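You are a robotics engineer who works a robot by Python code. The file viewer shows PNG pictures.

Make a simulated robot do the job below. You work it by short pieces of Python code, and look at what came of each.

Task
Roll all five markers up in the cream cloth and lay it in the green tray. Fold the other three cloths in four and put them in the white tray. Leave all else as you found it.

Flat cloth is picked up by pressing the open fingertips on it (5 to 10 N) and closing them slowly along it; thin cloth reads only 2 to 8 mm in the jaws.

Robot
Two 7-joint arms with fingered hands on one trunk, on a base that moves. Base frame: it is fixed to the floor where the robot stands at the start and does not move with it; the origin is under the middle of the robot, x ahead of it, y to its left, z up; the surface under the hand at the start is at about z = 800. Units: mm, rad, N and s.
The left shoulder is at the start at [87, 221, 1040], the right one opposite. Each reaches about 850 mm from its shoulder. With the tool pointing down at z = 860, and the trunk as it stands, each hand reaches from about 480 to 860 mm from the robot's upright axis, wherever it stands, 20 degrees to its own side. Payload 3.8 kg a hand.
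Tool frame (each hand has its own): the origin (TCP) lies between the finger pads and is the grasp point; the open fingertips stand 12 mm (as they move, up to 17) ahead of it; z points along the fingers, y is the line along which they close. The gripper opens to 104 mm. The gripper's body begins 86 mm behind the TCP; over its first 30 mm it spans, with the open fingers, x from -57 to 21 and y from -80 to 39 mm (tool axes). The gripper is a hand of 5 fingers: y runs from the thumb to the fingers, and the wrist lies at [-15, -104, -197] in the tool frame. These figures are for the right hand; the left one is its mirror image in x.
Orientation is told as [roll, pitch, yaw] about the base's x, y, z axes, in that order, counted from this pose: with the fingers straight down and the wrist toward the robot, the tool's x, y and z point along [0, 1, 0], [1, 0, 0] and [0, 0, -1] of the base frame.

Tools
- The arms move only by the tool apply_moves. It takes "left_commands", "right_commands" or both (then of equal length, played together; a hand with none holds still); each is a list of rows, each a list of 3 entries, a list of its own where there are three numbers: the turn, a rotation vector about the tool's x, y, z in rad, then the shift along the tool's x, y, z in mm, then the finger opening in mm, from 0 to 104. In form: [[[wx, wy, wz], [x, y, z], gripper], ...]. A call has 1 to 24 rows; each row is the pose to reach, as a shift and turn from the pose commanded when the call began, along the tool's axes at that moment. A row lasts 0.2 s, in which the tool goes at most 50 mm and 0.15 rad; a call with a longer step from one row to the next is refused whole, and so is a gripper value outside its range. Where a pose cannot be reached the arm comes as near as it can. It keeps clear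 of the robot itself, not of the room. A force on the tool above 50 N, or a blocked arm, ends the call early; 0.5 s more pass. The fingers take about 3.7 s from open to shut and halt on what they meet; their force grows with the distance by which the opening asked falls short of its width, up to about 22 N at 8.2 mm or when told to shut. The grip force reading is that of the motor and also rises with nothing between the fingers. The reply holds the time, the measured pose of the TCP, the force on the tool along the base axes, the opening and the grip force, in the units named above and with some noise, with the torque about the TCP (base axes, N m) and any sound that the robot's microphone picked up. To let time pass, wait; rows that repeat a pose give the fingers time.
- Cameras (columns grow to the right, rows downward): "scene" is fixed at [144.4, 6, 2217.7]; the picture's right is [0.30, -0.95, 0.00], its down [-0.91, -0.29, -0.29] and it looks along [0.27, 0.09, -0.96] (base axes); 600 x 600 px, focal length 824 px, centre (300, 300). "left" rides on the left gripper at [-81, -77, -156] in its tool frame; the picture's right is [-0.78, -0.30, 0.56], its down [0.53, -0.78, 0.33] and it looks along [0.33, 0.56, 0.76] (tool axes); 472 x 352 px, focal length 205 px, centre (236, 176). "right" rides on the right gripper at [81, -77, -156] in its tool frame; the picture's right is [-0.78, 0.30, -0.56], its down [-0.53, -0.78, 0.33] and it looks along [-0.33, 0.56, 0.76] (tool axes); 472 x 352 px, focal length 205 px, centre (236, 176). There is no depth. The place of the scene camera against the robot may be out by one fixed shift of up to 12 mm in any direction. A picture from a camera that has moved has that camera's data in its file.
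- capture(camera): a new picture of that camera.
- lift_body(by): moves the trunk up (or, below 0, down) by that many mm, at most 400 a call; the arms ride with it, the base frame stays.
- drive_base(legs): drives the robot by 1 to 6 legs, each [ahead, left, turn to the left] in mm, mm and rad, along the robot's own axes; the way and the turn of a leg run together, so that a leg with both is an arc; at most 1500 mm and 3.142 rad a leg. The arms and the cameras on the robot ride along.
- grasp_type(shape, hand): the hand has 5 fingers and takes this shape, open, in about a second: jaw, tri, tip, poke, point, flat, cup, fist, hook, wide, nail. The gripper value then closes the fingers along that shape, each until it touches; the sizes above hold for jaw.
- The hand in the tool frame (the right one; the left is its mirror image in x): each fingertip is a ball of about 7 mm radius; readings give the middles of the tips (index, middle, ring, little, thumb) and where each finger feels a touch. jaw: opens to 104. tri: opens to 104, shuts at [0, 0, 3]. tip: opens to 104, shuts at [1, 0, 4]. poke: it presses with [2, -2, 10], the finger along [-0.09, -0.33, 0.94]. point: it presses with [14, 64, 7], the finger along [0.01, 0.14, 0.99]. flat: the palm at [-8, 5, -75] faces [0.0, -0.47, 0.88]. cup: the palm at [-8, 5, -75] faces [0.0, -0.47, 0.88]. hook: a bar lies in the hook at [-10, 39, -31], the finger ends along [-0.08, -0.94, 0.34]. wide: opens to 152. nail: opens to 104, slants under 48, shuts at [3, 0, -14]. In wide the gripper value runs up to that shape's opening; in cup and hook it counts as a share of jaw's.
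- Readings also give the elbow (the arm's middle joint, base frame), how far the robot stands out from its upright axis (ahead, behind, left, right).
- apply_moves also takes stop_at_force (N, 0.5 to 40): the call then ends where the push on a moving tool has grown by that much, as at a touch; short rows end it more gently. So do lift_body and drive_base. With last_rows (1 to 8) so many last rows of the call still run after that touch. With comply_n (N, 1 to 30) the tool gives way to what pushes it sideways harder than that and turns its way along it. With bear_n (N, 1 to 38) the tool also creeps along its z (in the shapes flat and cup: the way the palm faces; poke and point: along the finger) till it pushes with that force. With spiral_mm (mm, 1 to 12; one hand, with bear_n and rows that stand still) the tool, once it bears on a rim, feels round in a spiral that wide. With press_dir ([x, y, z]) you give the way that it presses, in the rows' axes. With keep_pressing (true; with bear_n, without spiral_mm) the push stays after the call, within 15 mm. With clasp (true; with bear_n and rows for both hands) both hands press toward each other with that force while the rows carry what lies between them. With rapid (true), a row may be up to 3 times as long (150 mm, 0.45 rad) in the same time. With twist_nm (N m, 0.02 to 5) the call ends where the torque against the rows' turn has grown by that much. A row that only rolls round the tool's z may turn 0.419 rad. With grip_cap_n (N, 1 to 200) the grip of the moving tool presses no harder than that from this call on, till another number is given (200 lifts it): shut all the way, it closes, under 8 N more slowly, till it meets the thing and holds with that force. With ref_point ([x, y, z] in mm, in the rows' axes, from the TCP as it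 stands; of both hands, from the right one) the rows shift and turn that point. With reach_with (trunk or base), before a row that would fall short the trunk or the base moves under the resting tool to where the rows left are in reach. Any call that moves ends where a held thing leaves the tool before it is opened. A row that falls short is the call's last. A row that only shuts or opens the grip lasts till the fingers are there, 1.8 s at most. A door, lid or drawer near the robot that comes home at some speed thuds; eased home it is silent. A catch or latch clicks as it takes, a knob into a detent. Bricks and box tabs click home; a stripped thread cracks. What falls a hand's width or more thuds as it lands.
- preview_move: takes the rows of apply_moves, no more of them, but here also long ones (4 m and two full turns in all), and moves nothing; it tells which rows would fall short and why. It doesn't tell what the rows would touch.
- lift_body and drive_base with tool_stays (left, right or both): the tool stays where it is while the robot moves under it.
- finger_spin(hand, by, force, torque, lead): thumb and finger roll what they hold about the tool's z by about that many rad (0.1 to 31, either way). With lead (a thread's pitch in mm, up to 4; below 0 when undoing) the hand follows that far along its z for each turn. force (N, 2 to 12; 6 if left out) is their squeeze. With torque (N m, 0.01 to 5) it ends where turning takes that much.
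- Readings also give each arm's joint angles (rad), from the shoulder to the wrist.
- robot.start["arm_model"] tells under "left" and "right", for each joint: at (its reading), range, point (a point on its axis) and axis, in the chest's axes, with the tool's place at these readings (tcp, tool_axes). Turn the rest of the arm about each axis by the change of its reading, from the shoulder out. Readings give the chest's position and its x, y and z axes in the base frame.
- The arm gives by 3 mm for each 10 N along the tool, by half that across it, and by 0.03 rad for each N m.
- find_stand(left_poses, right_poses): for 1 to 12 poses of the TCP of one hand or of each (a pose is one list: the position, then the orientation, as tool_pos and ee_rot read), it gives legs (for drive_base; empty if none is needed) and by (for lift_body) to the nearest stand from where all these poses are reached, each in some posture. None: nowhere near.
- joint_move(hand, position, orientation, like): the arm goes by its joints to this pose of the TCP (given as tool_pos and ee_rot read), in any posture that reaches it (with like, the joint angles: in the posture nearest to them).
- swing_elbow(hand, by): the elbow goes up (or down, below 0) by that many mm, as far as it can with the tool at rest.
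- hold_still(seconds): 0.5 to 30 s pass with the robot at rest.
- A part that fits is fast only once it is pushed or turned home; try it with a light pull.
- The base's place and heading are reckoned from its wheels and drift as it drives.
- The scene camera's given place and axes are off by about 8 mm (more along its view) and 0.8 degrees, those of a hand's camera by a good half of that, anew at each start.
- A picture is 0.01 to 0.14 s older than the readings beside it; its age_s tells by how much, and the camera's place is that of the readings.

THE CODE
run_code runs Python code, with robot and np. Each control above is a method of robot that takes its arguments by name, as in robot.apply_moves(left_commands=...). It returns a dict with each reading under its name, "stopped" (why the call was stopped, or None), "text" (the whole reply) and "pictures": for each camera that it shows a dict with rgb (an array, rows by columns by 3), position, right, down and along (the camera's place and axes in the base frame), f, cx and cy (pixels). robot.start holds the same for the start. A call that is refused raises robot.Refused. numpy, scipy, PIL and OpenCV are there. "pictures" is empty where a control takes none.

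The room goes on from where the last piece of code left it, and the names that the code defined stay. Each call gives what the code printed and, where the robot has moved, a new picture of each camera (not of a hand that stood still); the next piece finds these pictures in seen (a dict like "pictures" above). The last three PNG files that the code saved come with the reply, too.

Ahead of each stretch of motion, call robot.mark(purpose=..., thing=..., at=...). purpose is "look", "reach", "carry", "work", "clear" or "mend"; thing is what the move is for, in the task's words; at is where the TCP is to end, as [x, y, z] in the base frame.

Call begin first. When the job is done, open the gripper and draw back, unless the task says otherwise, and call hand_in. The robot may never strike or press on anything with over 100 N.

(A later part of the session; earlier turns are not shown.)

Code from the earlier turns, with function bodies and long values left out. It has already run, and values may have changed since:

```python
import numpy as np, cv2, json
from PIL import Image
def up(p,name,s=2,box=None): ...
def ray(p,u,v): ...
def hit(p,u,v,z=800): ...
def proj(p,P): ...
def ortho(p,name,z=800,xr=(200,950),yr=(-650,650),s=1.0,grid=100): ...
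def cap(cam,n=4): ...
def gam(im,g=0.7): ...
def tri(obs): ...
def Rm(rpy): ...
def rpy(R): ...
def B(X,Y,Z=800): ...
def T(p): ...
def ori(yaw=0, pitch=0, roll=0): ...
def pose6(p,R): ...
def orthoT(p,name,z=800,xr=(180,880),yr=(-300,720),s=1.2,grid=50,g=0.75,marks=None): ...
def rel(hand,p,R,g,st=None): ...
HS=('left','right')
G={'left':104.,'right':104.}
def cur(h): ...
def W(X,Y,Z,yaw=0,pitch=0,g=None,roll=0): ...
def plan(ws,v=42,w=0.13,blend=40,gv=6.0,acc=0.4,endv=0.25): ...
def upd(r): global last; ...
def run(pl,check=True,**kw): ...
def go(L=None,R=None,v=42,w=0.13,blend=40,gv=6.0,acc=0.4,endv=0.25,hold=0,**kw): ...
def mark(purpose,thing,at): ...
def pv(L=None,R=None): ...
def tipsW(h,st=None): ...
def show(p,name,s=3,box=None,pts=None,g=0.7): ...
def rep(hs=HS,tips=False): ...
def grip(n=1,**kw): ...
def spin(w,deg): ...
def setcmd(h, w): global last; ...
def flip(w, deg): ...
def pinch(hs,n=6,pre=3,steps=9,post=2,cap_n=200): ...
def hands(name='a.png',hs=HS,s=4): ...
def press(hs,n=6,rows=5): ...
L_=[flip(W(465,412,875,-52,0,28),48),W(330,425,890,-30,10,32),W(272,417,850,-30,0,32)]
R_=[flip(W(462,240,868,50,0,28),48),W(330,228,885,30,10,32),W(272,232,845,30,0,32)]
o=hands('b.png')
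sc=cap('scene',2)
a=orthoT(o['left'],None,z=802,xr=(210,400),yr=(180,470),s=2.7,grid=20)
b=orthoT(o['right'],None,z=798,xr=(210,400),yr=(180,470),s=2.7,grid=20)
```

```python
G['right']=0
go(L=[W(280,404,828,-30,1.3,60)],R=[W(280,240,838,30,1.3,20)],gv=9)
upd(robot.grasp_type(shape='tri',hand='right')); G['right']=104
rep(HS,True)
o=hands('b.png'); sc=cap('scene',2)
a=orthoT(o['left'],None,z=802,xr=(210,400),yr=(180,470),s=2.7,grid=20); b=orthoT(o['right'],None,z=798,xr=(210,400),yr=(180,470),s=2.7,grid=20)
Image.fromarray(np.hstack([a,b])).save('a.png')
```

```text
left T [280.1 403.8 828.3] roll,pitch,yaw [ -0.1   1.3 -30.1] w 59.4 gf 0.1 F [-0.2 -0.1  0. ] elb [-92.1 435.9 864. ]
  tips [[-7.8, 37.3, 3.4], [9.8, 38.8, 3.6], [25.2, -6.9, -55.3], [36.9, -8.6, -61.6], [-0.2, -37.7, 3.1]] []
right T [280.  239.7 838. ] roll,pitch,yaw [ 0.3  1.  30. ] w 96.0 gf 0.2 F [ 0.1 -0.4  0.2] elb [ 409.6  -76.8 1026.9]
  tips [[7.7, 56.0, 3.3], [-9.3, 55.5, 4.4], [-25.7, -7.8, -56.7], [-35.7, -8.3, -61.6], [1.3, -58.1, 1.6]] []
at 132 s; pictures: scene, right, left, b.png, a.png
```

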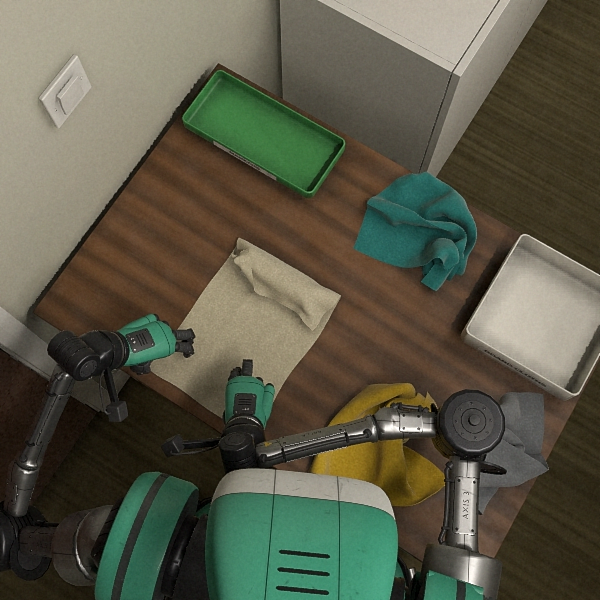

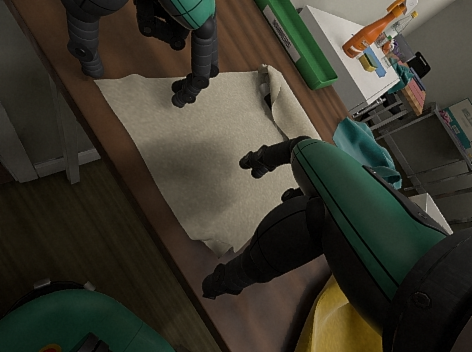

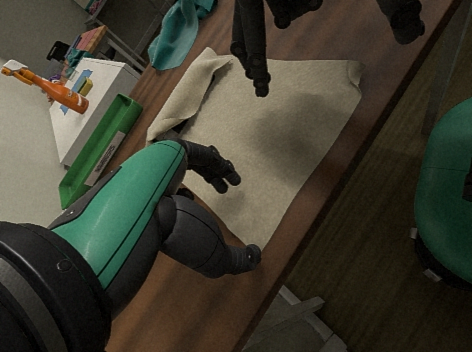

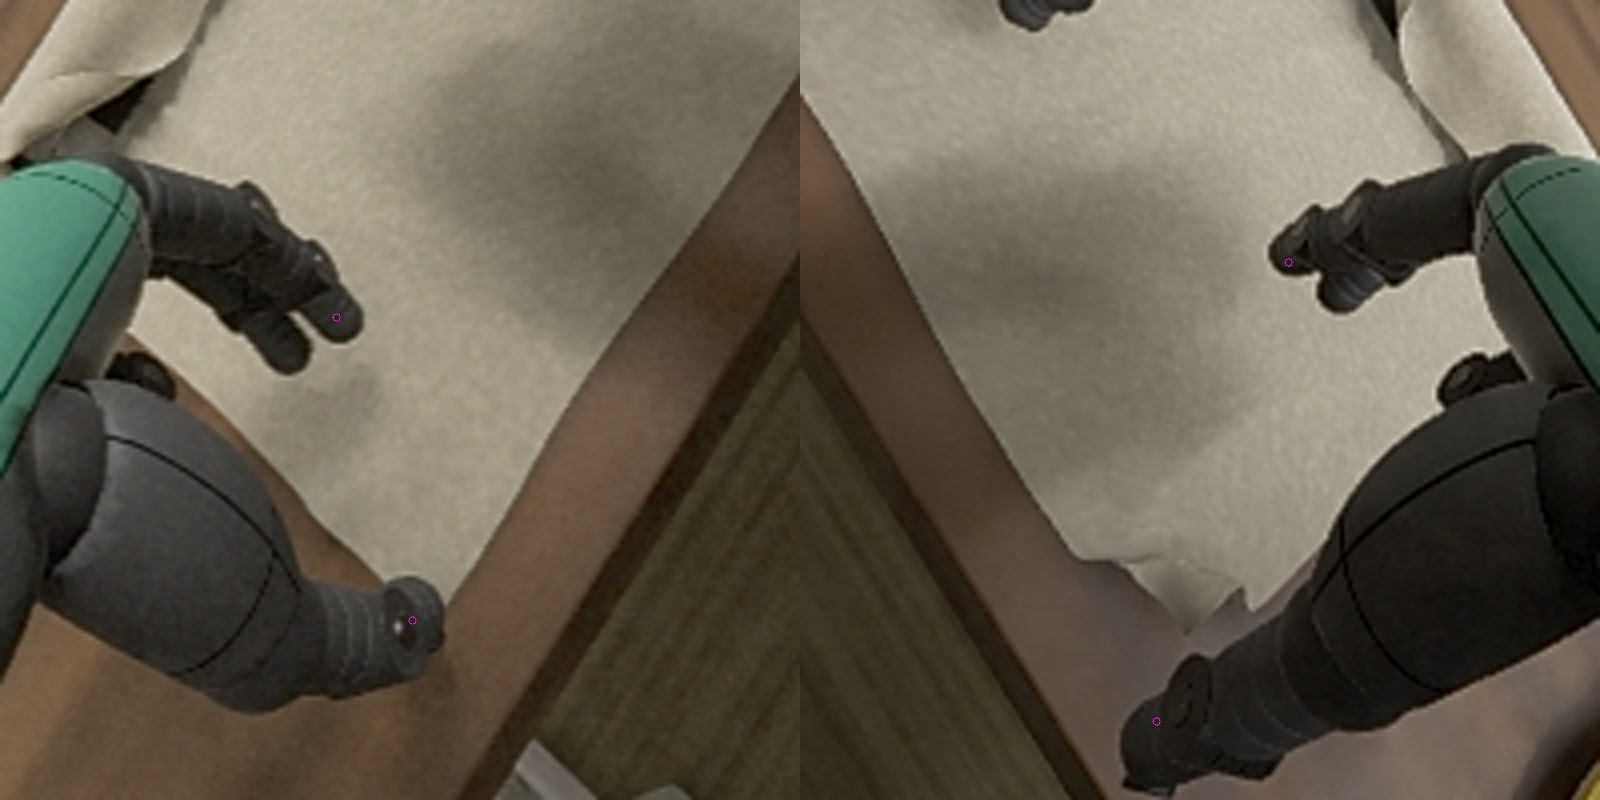

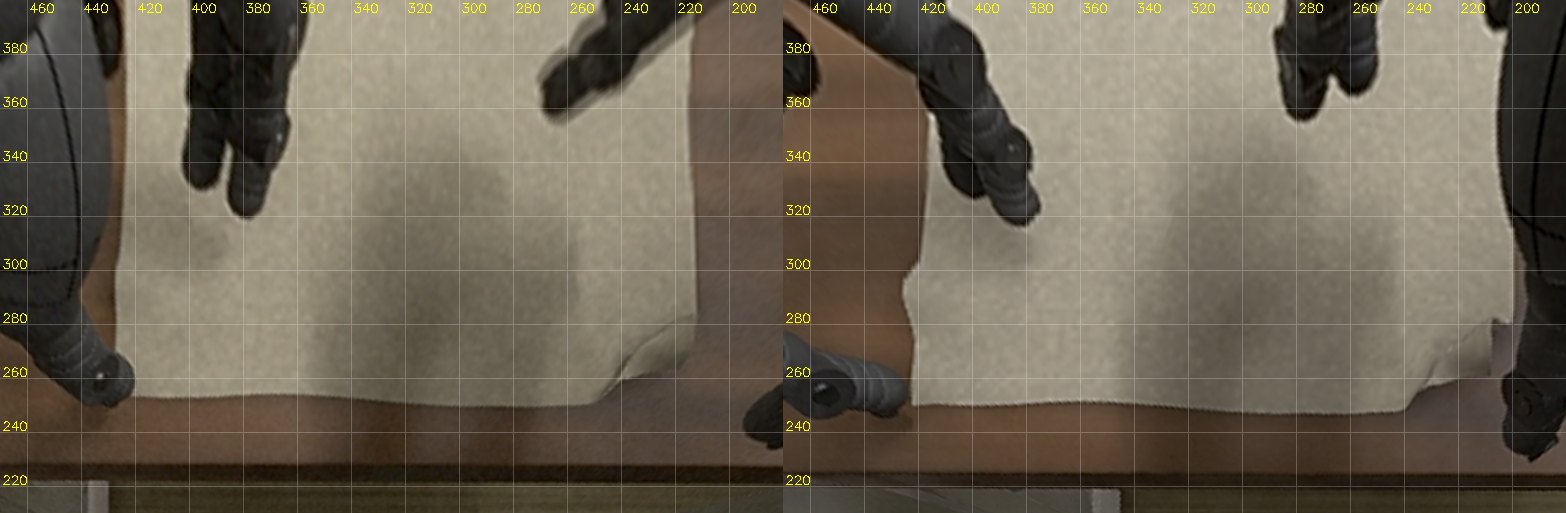

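```python
go(L=[W(282.5,400,824,-30,1.3,46),W(282.5,400,816,-30,1.3,44)],R=[W(279.5,256,826,30,1.3,48),W(279.5,256,812,30,1.3,44)],gv=7,blend=5,hold=1)
hands('b.png')
pinch(HS,n=8,pre=6,steps=13,post=2)
rep(HS,True); o=hands()
```

```text
left T [282.9 399.5 812.7] roll,pitch,yaw [  0.3   1.7 -29.6] w 1.8 gf 22.4 F [1.8 0.5 9.2] elb [-97.5 428.2 859. ]
  tips [[-8.7, 6.4, 2.8], [7.7, 2.7, 0.9], [24.6, -5.0, -65.2], [36.8, -6.0, -70.0], [-1.3, 2.0, -1.0]] []
right T [279.9 255.9 807.6] roll,pitch,yaw [-0.   1.8 29.9] w 5.1 gf 21.6 F [0.6 0.2 8. ] elb [ 402.1  -64.6 1013.1]
  tips [[7.7, 7.9, 3.1], [-7.7, 5.9, 2.2], [-25.0, -4.4, -64.5], [-37.7, -5.7, -70.8], [1.3, -4.8, 1.0]] ['right_touch: [[4.9, 10.1, 10.4], -, -, -, -]']
at 145 s; pictures: scene, right, left, b.png, a.png
```

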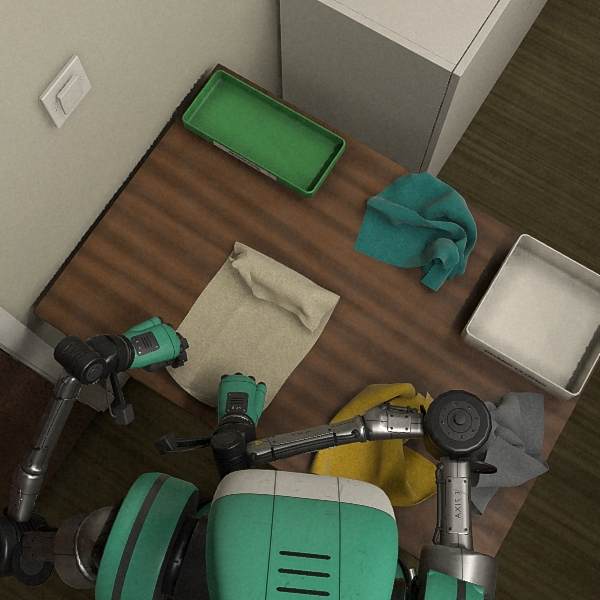

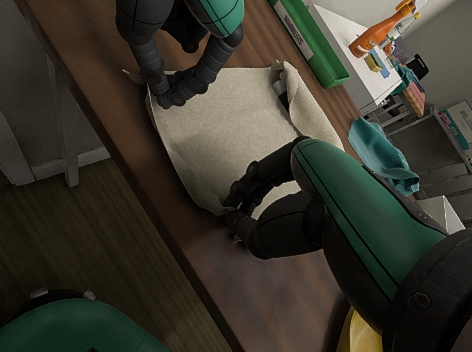

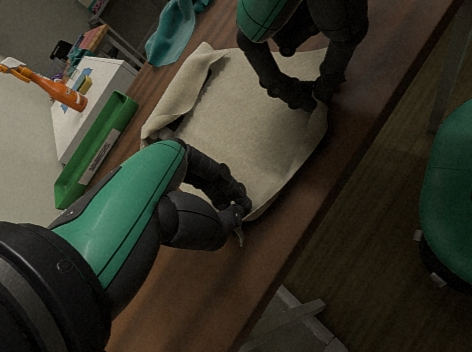

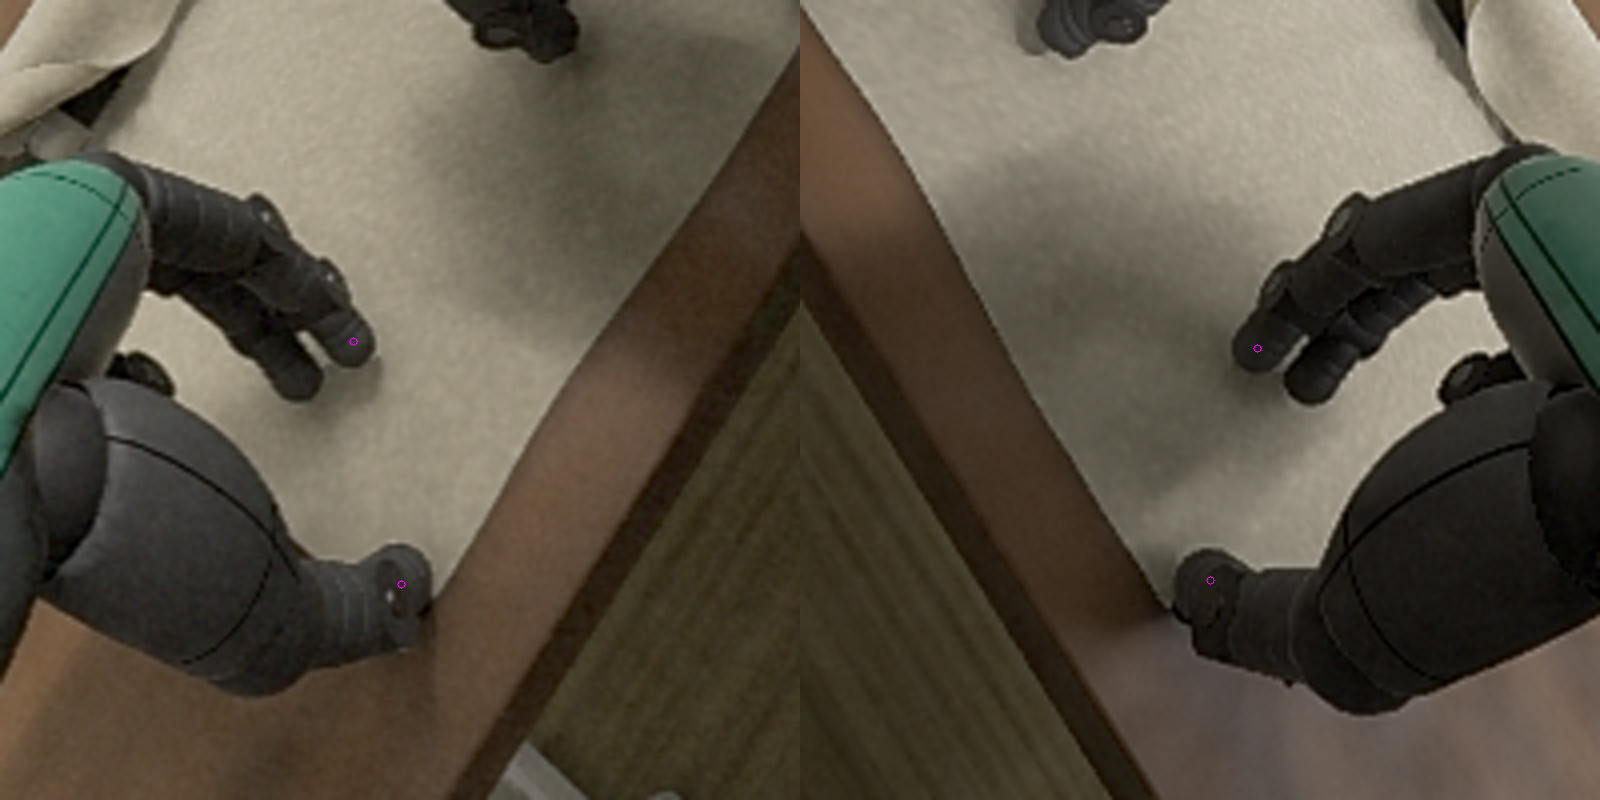

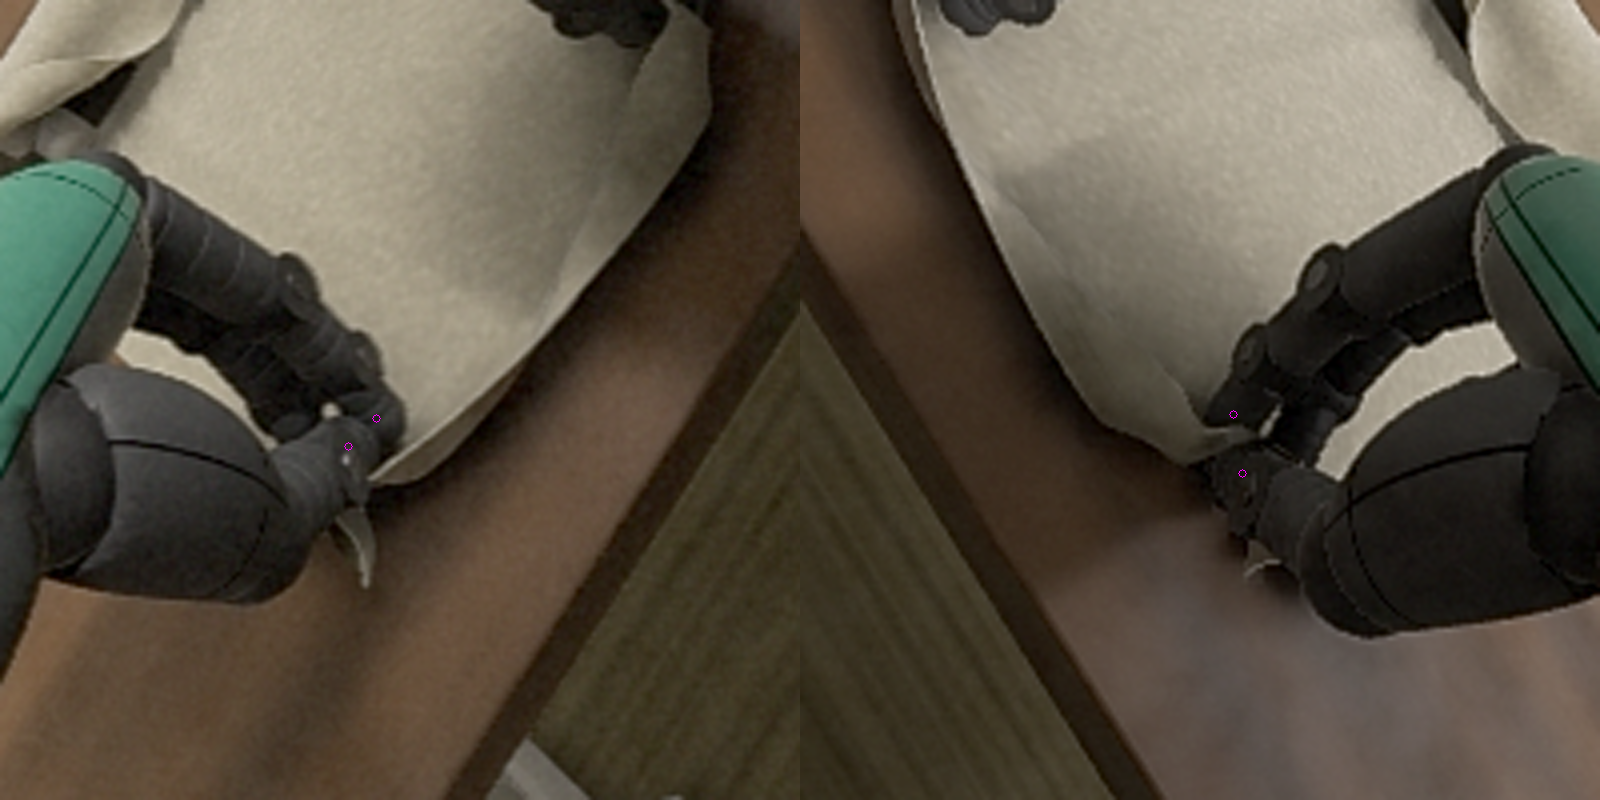

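```python
sc=cap('scene',2); orthoT(sc,'o.png',z=815,xr=(420,600),yr=(160,480),s=3,grid=20)
mark('work','cream cloth',B(625,400,850))
go(L=[W(287,399,830,-30,1),W(310,399,865,-30,0)],R=[W(284,256,825,30,1),W(310,256,860,30,0)],v=16,blend=10)
rep(HS,True); o=hands()
```

```text
left T [299.2 399.3 845.1] roll,pitch,yaw [ -0.2   0.1 -30.2] w 1.2 gf 21.7 F [-0.4 -0.   0. ] elb [-70.6 461.1 881. ]
  tips [[-10.4, 4.5, 2.8], [11.6, -1.2, -0.2], [24.6, -3.7, -64.4], [37.2, -6.6, -71.2], [-1.2, 4.8, -1.9]] []
right T [297.9 256.3 840.4] roll,pitch,yaw [-0.2  0.2 29.9] w 4.8 gf 21.8 F [ 0.2 -0.3  0.4] elb [ 407.5  -74.3 1023.9]
  tips [[7.7, 7.9, 3.1], [-7.7, 5.9, 2.2], [-25.0, -4.4, -64.5], [-37.7, -5.7, -70.8], [1.3, -4.8, 1.0]] []
STOPPED stopped in row 4 (left hand): the held thing left the tool; the commanded pose is now the measured one
at 146 s; pictures: scene, right, left, o.png, a.png
```

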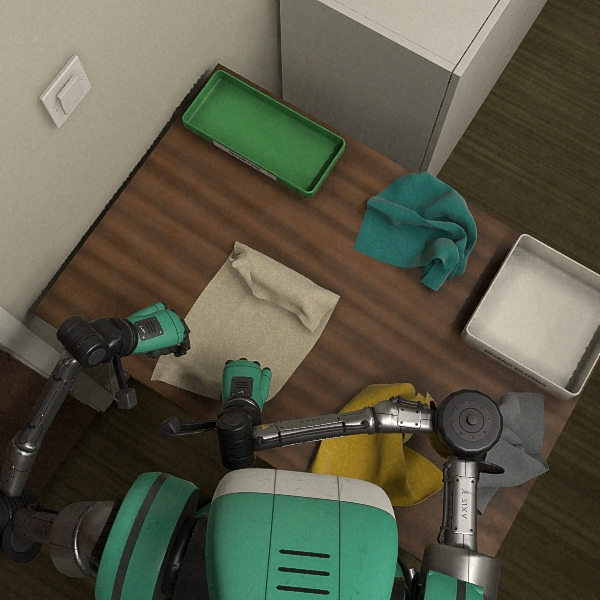

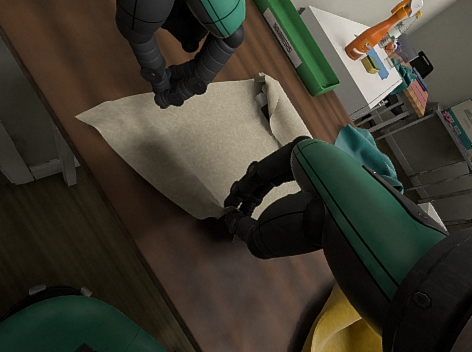

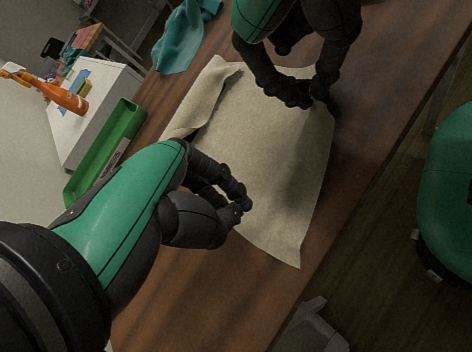

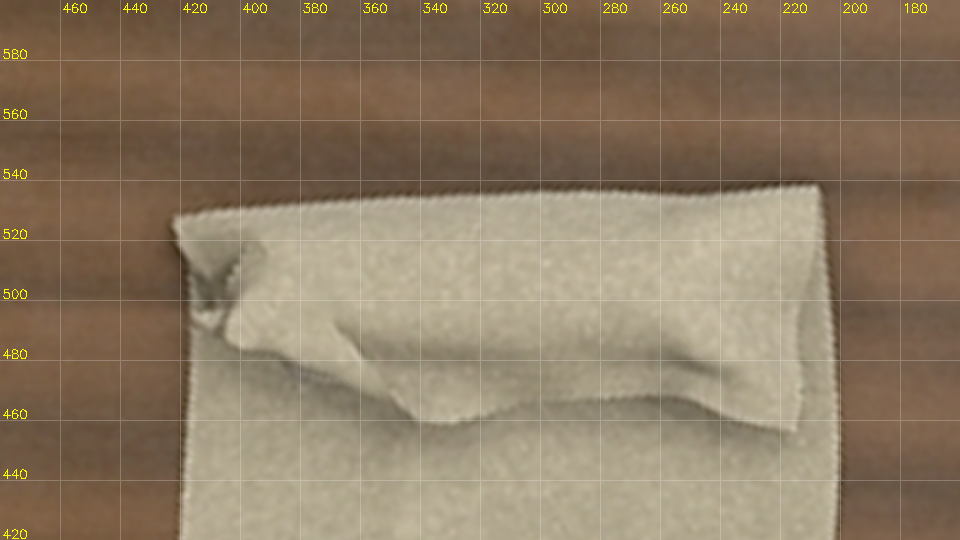

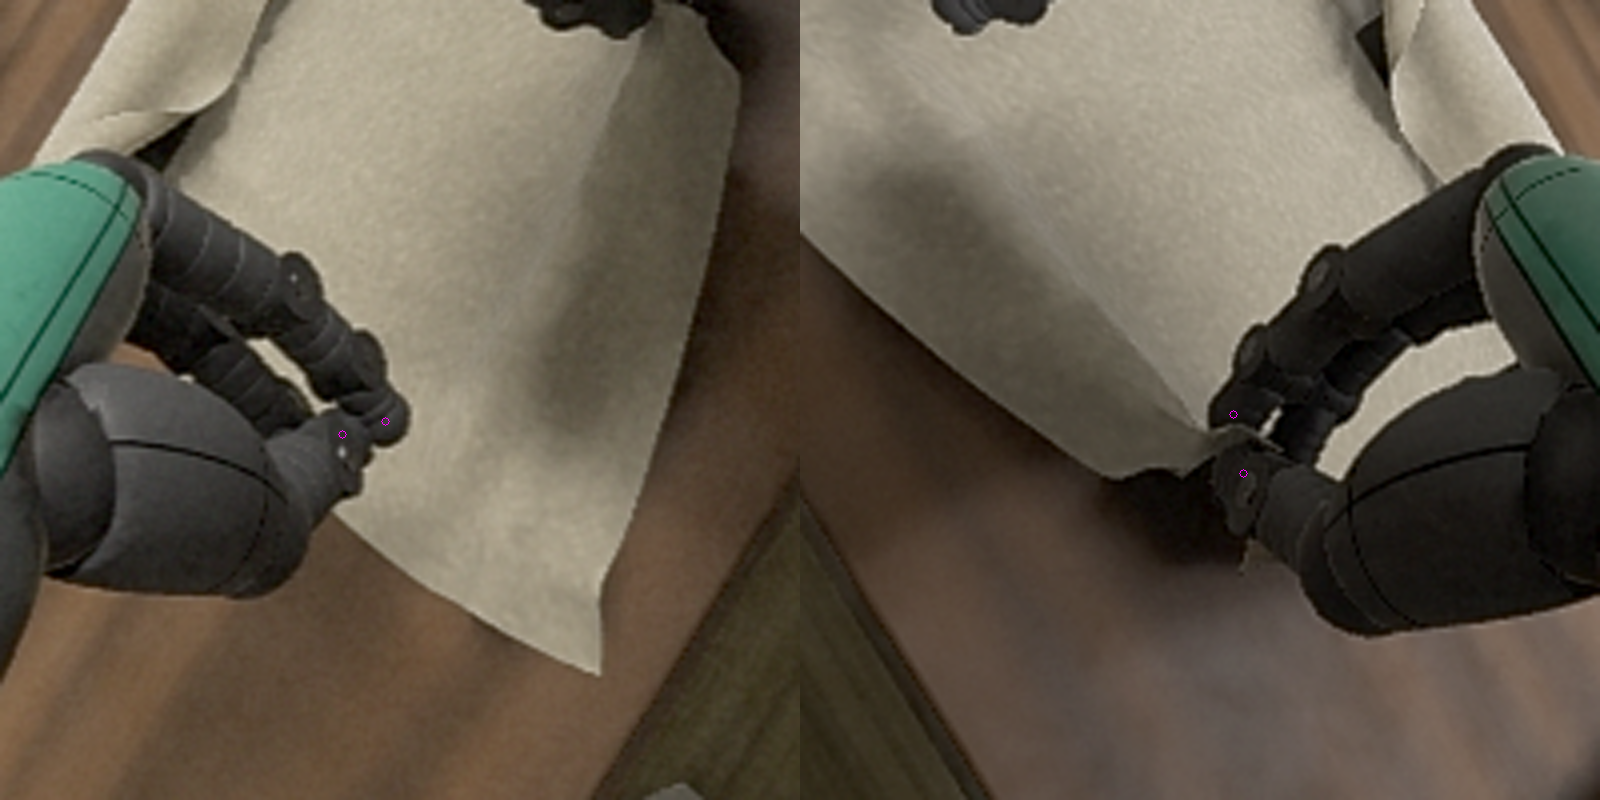

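```python
sc=cap('scene',2)
a=orthoT(o['left'],None,z=802,xr=(210,400),yr=(180,470),s=2.7,grid=20); b=orthoT(o['right'],None,z=798,xr=(210,400),yr=(180,470),s=2.7,grid=20)
c=orthoT(sc,None,z=801,xr=(210,400),yr=(180,470),s=2.7,grid=20)
Image.fromarray(np.vstack([np.hstack([a,b]),np.hstack([c,c*0])])).save('a.png')
```

```text
at 146 s; pictures: a.png
```

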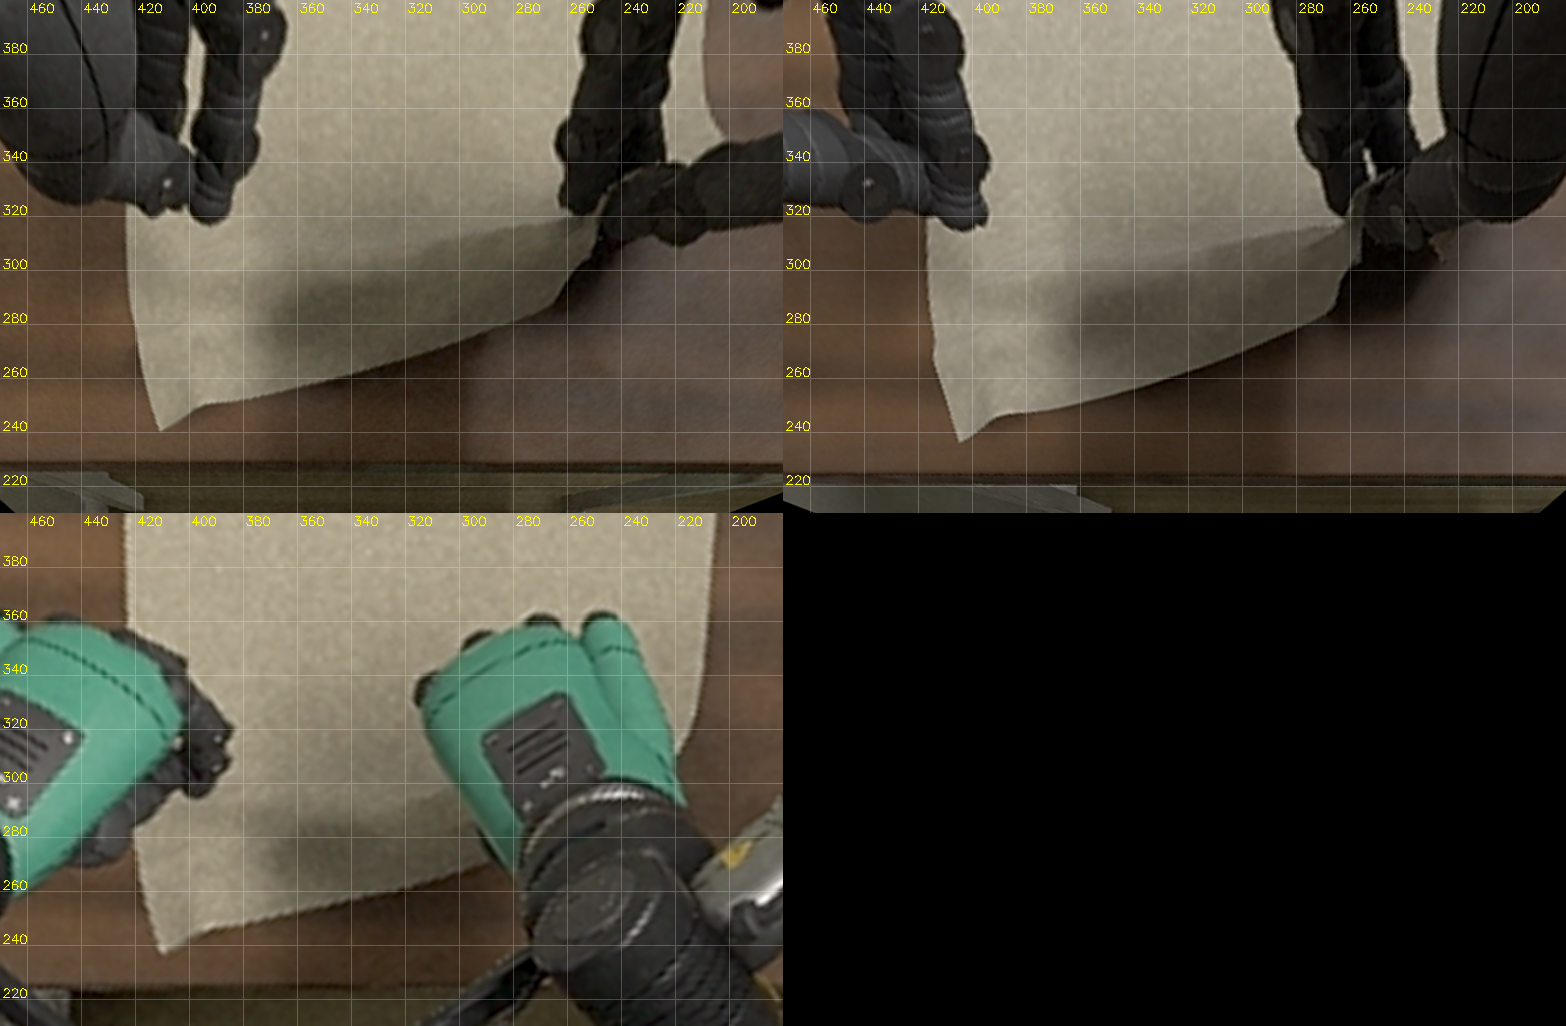

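```python
mark('mend','cream cloth',B(290,385,813))
G['left']=0
go(L=[W(290,390,835,-35,4,45),W(286,387,818,-35,4,54)],gv=7,blend=8,hold=2)
rep(['left'],True)
def drag_close(spec,n=8,pre=5,steps=10,post=0,cap_n=10):
    # spec: hand -> (opening to end at, shift along the table in the closing direction)
    cmd={}
    for h,(g1,dy) in spec.items():
        p,R=cur(h); y=R[:,1].copy(); y[2]=0; y/=np.linalg.norm(y); d=R.T@y*dy; g0=G[h]
        ts=[0]*pre+list(np.linspace(0,1,steps+1)[1:])+[1]*post
        cmd[h+'_commands']=[[[0,0,0],(d*t).tolist(),float(g0+(g1-g0)*t)] for t in ts]; G[h]=g1
    return upd(robot.apply_moves(**cmd,bear_n=n,grip_cap_n=cap_n))
drag_close({'left':(22,10)},n=8,pre=6,steps=10,post=1)
rep(['left'],True); o=hands()
show(o['right'],'b.png',6,(60,20,260,180))
```

```text
left T [286.1 387.7 818.3] roll,pitch,yaw [ -0.1   3.9 -35.2] w 51.3 gf 0.1 F [-0.3  0.   0. ] elb [-91.7 430.6 857.1]
  tips [[-9.1, 34.0, 3.9], [9.0, 34.2, 3.9], [25.0, -7.2, -54.9], [36.4, -7.3, -62.2], [0.8, -34.2, 3.3]] []
left T [295.  380.7 811.6] roll,pitch,yaw [  0.1   4.2 -35.1] w 16.8 gf 2.4 F [ 0.3 -0.3  8.7] elb [-88.1 432.8 857. ]
  tips [[-7.7, 13.7, 2.8], [9.1, 14.2, 3.2], [25.4, -6.3, -64.2], [35.9, -7.1, -69.1], [-1.0, -6.8, 0.3]] ['left_touch: [-, -, -, -, [-5.2, -9.2, 10.1]]']
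at 152 s; pictures: scene, left, a.png, b.png
```

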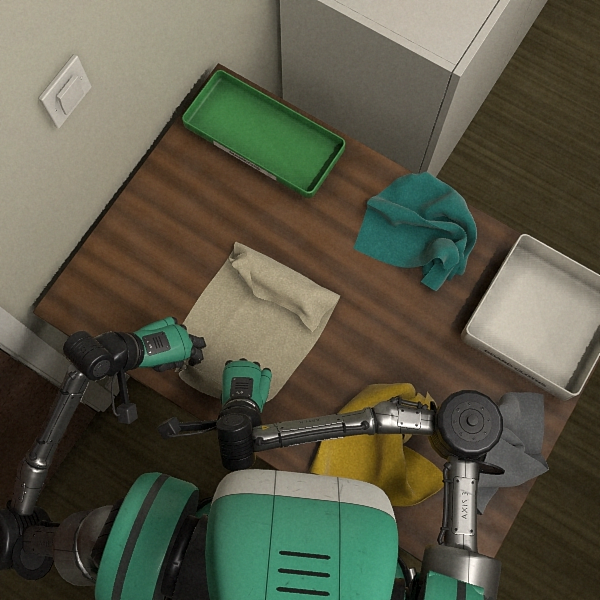

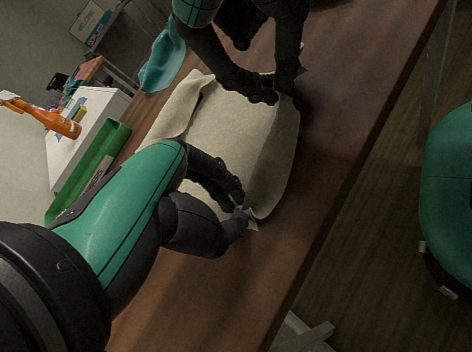

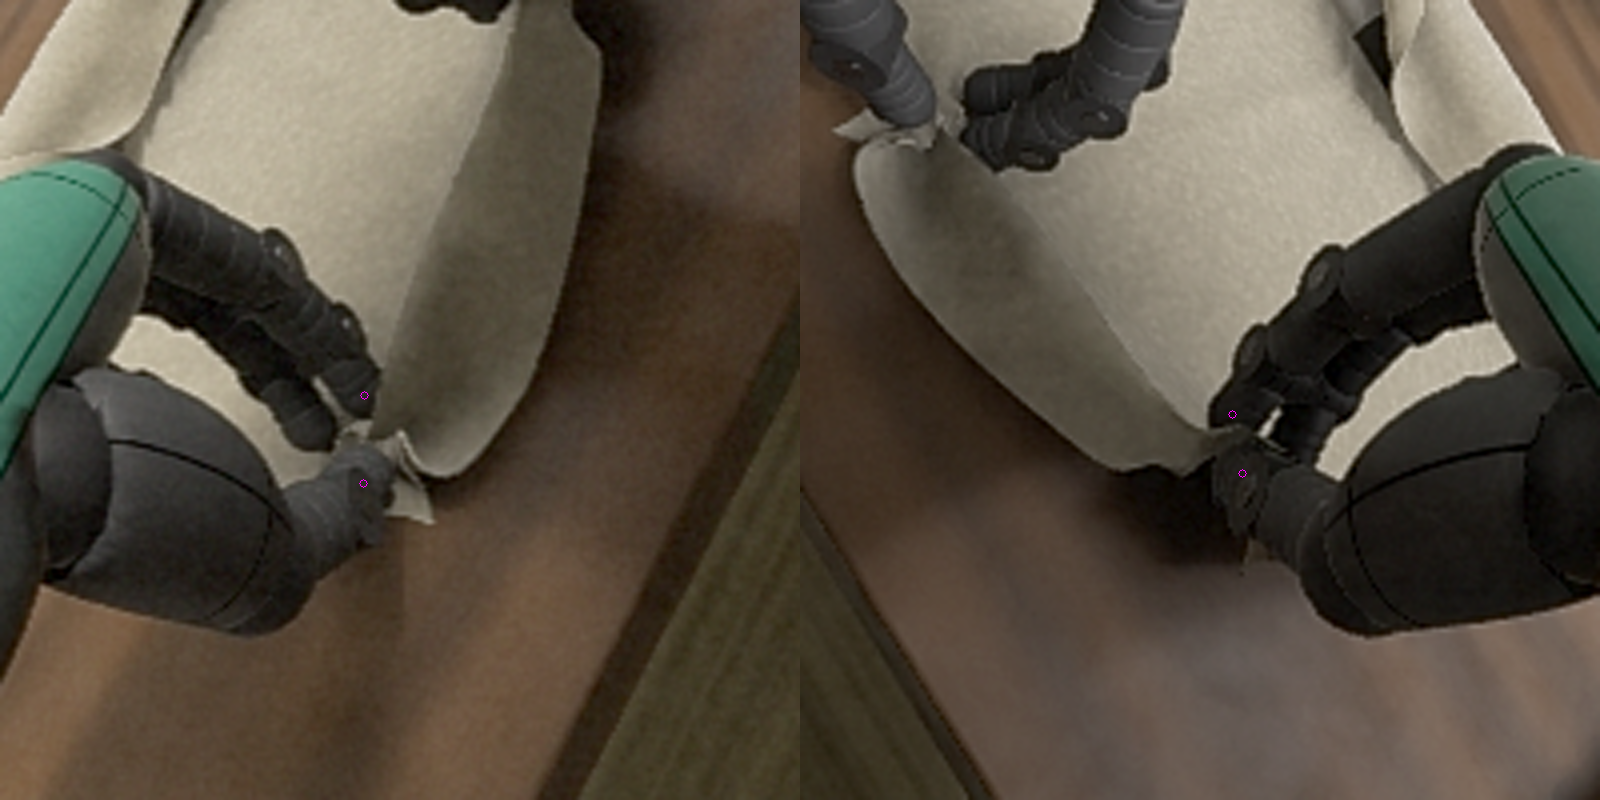

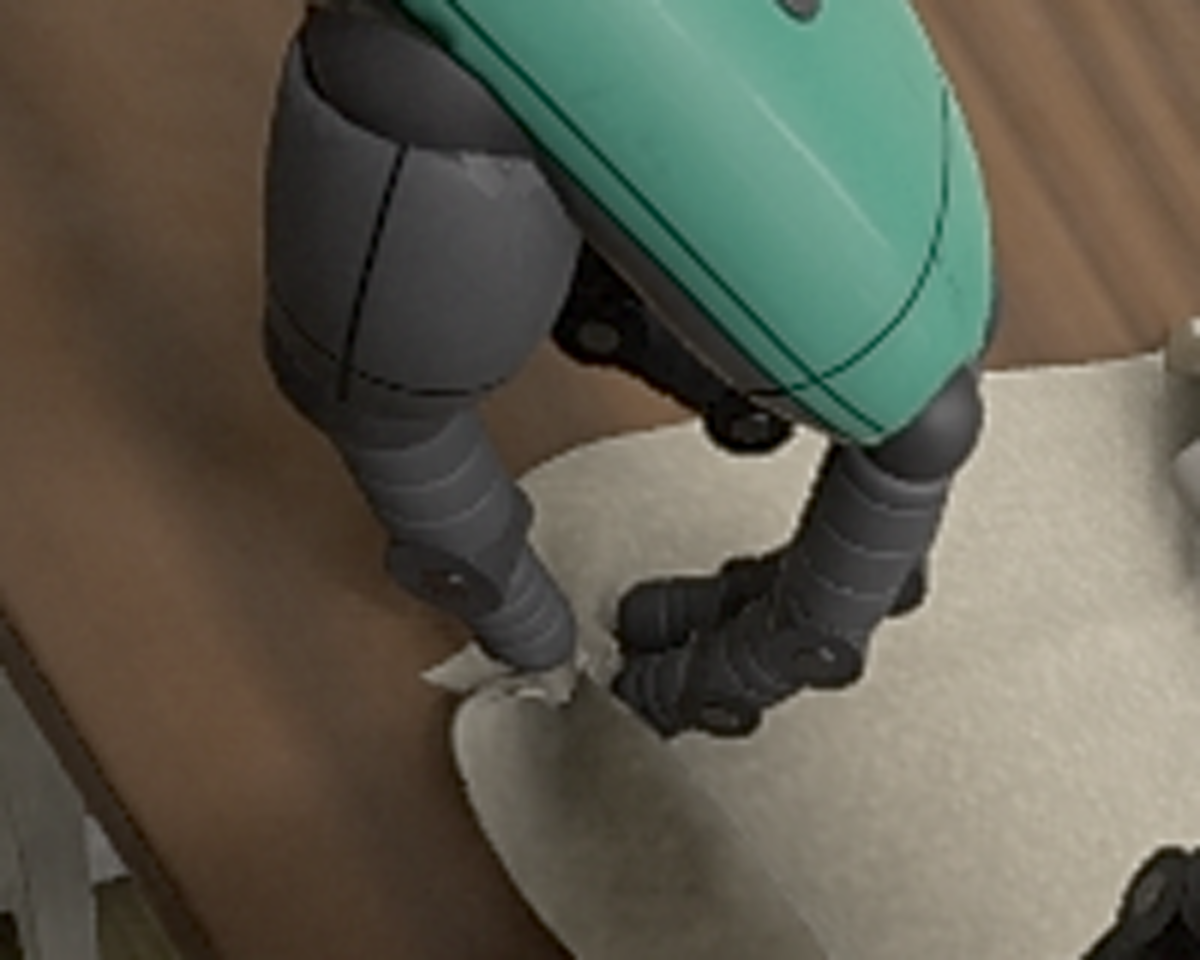

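```python
drag_close({'left':(0,0)},n=8,pre=0,steps=5,post=3,cap_n=12)
rep(['left'],True)
mark('work','cream cloth',B(625,385,850))
go(L=[W(297,382,830,-35,3),W(318,388,865,-32,0)],R=[W(303,256,846,30,0),W(316,256,860,30,0)],v=14,blend=10)
rep(HS,True); o=hands()
```

```text
left T [295.6 380.6 812.4] roll,pitch,yaw [ -0.    4.5 -35.1] w 4.8 gf 12.0 F [ 1.9 -0.6 10.2] elb [-87.9 431.6 857. ]
  tips [[-7.9, 10.2, 3.9], [9.4, 4.3, 0.9], [25.5, -4.8, -65.8], [36.4, -5.8, -70.3], [-0.6, -0.9, -0.3]] []
left T [317.5 387.9 861. ] roll,pitch,yaw [  0.2  -0.5 -31.9] w 2.7 gf 12.0 F [-0.1 -0.8 -0.1] elb [-49.  481.1 901. ]
  tips [[-10.1, 8.7, 4.1], [9.6, 4.5, 2.5], [25.5, -4.8, -65.8], [36.4, -5.8, -70.3], [-0.4, 0.1, -0.1]] []
right T [316.6 256.5 860.1] roll,pitch,yaw [-0.3  0.2 29.9] w 4.8 gf 21.9 F [-0.2  0.8  0.4] elb [ 412.4  -84.3 1048.9]
  tips [[7.7, 7.9, 3.1], [-7.7, 5.9, 2.2], [-25.0, -4.4, -64.5], [-37.7, -5.7, -70.8], [1.3, -4.8, 1.0]] []
at 157 s; pictures: scene, right, left, a.png
```

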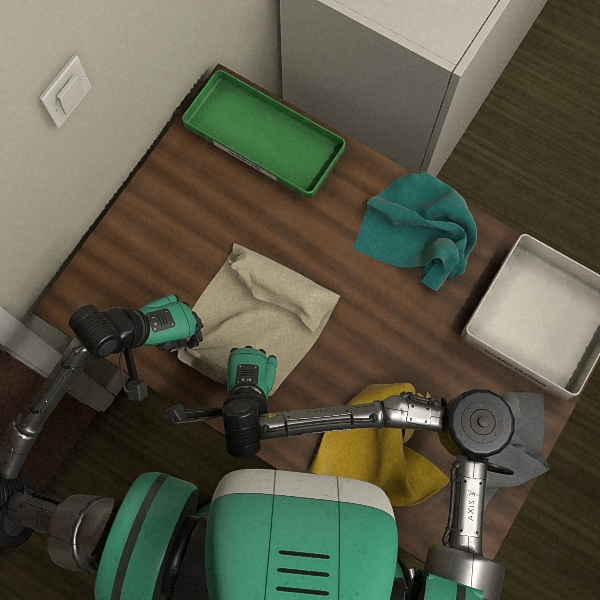

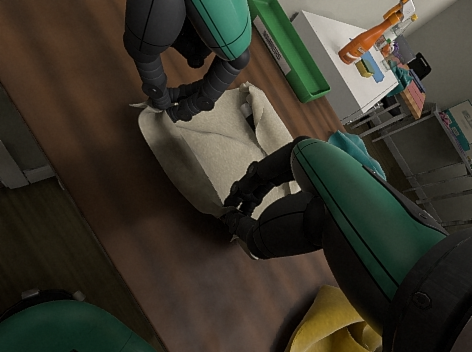

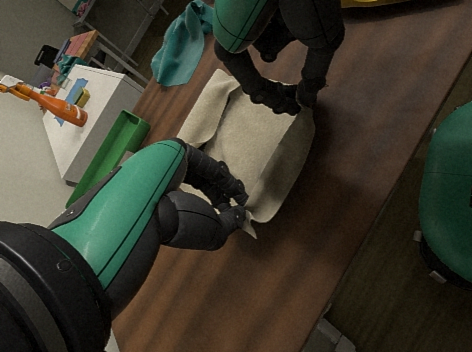

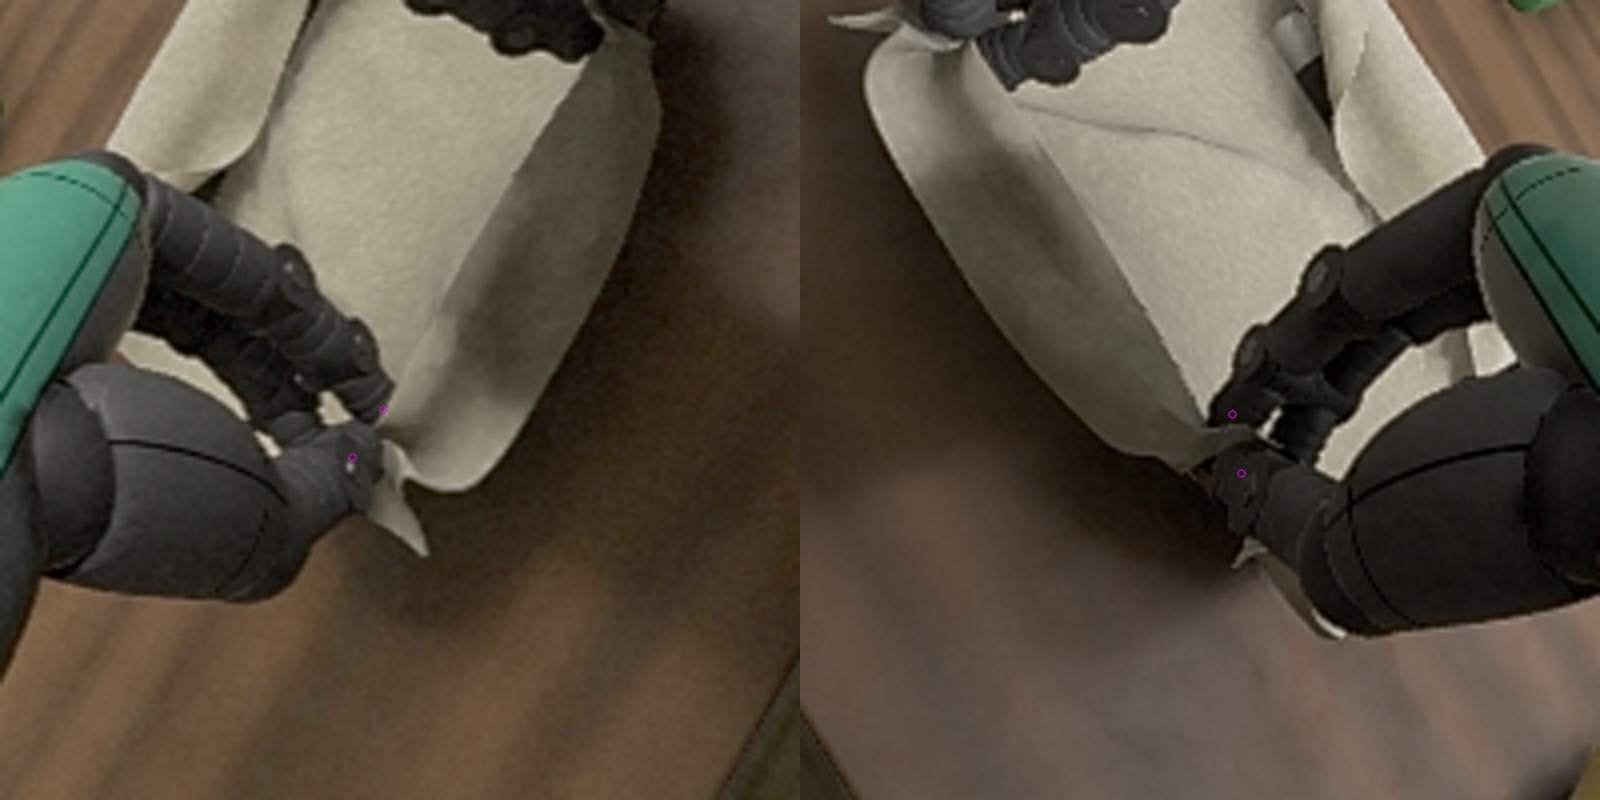

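```python
L_=[W(375,390,922,-32),flip(W(482,390,962,-32),-8),flip(W(568,390,925,-32),-15)]
R_=[W(365,255,928,30),flip(W(482,255,975,30),-8),flip(W(580,255,932,30),-13)]
pv(L_+[flip(W(606,390,842,-32),-18)],R_+[flip(W(622,255,836,30),-13)])
go(L=L_,R=R_,v=26,blend=50)
rep(HS,True)
o={h:cap(h,2) for h in HS}; sc=cap('scene',2)
show(o['left'],'a.png',2.5); show(o['right'],'b.png',2.5)
orthoT(sc,'o.png',z=815,xr=(400,700),yr=(160,480),s=3,grid=20)
```

```text
every row is in reach
left T [569.2 387.  925.8] roll,pitch,yaw [ -8.3 -12.2 -33. ] w 3.0 gf 12.1 F [ 0.1 -5.7  0.7] elb [ 212.1  441.3 1142.9]
  tips [[-10.0, 10.9, 3.8], [9.6, 4.5, 2.5], [25.5, -4.8, -65.8], [36.4, -5.8, -70.3], [-3.0, 1.2, -0.1]] []
right T [579.3 256.7 931.1] roll,pitch,yaw [  7.1 -11.4  30.8] w 3.6 gf 22.4 F [-1.1  5.3 -0.6] elb [ 418.  -103.7 1061.9]
  tips [[8.2, 8.9, 4.3], [-7.7, 5.9, 2.2], [-25.0, -4.4, -64.5], [-37.7, -5.7, -70.8], [2.1, -4.1, 0.8]] []
at 160 s; pictures: scene, right, left, a.png, b.png, o.png
```

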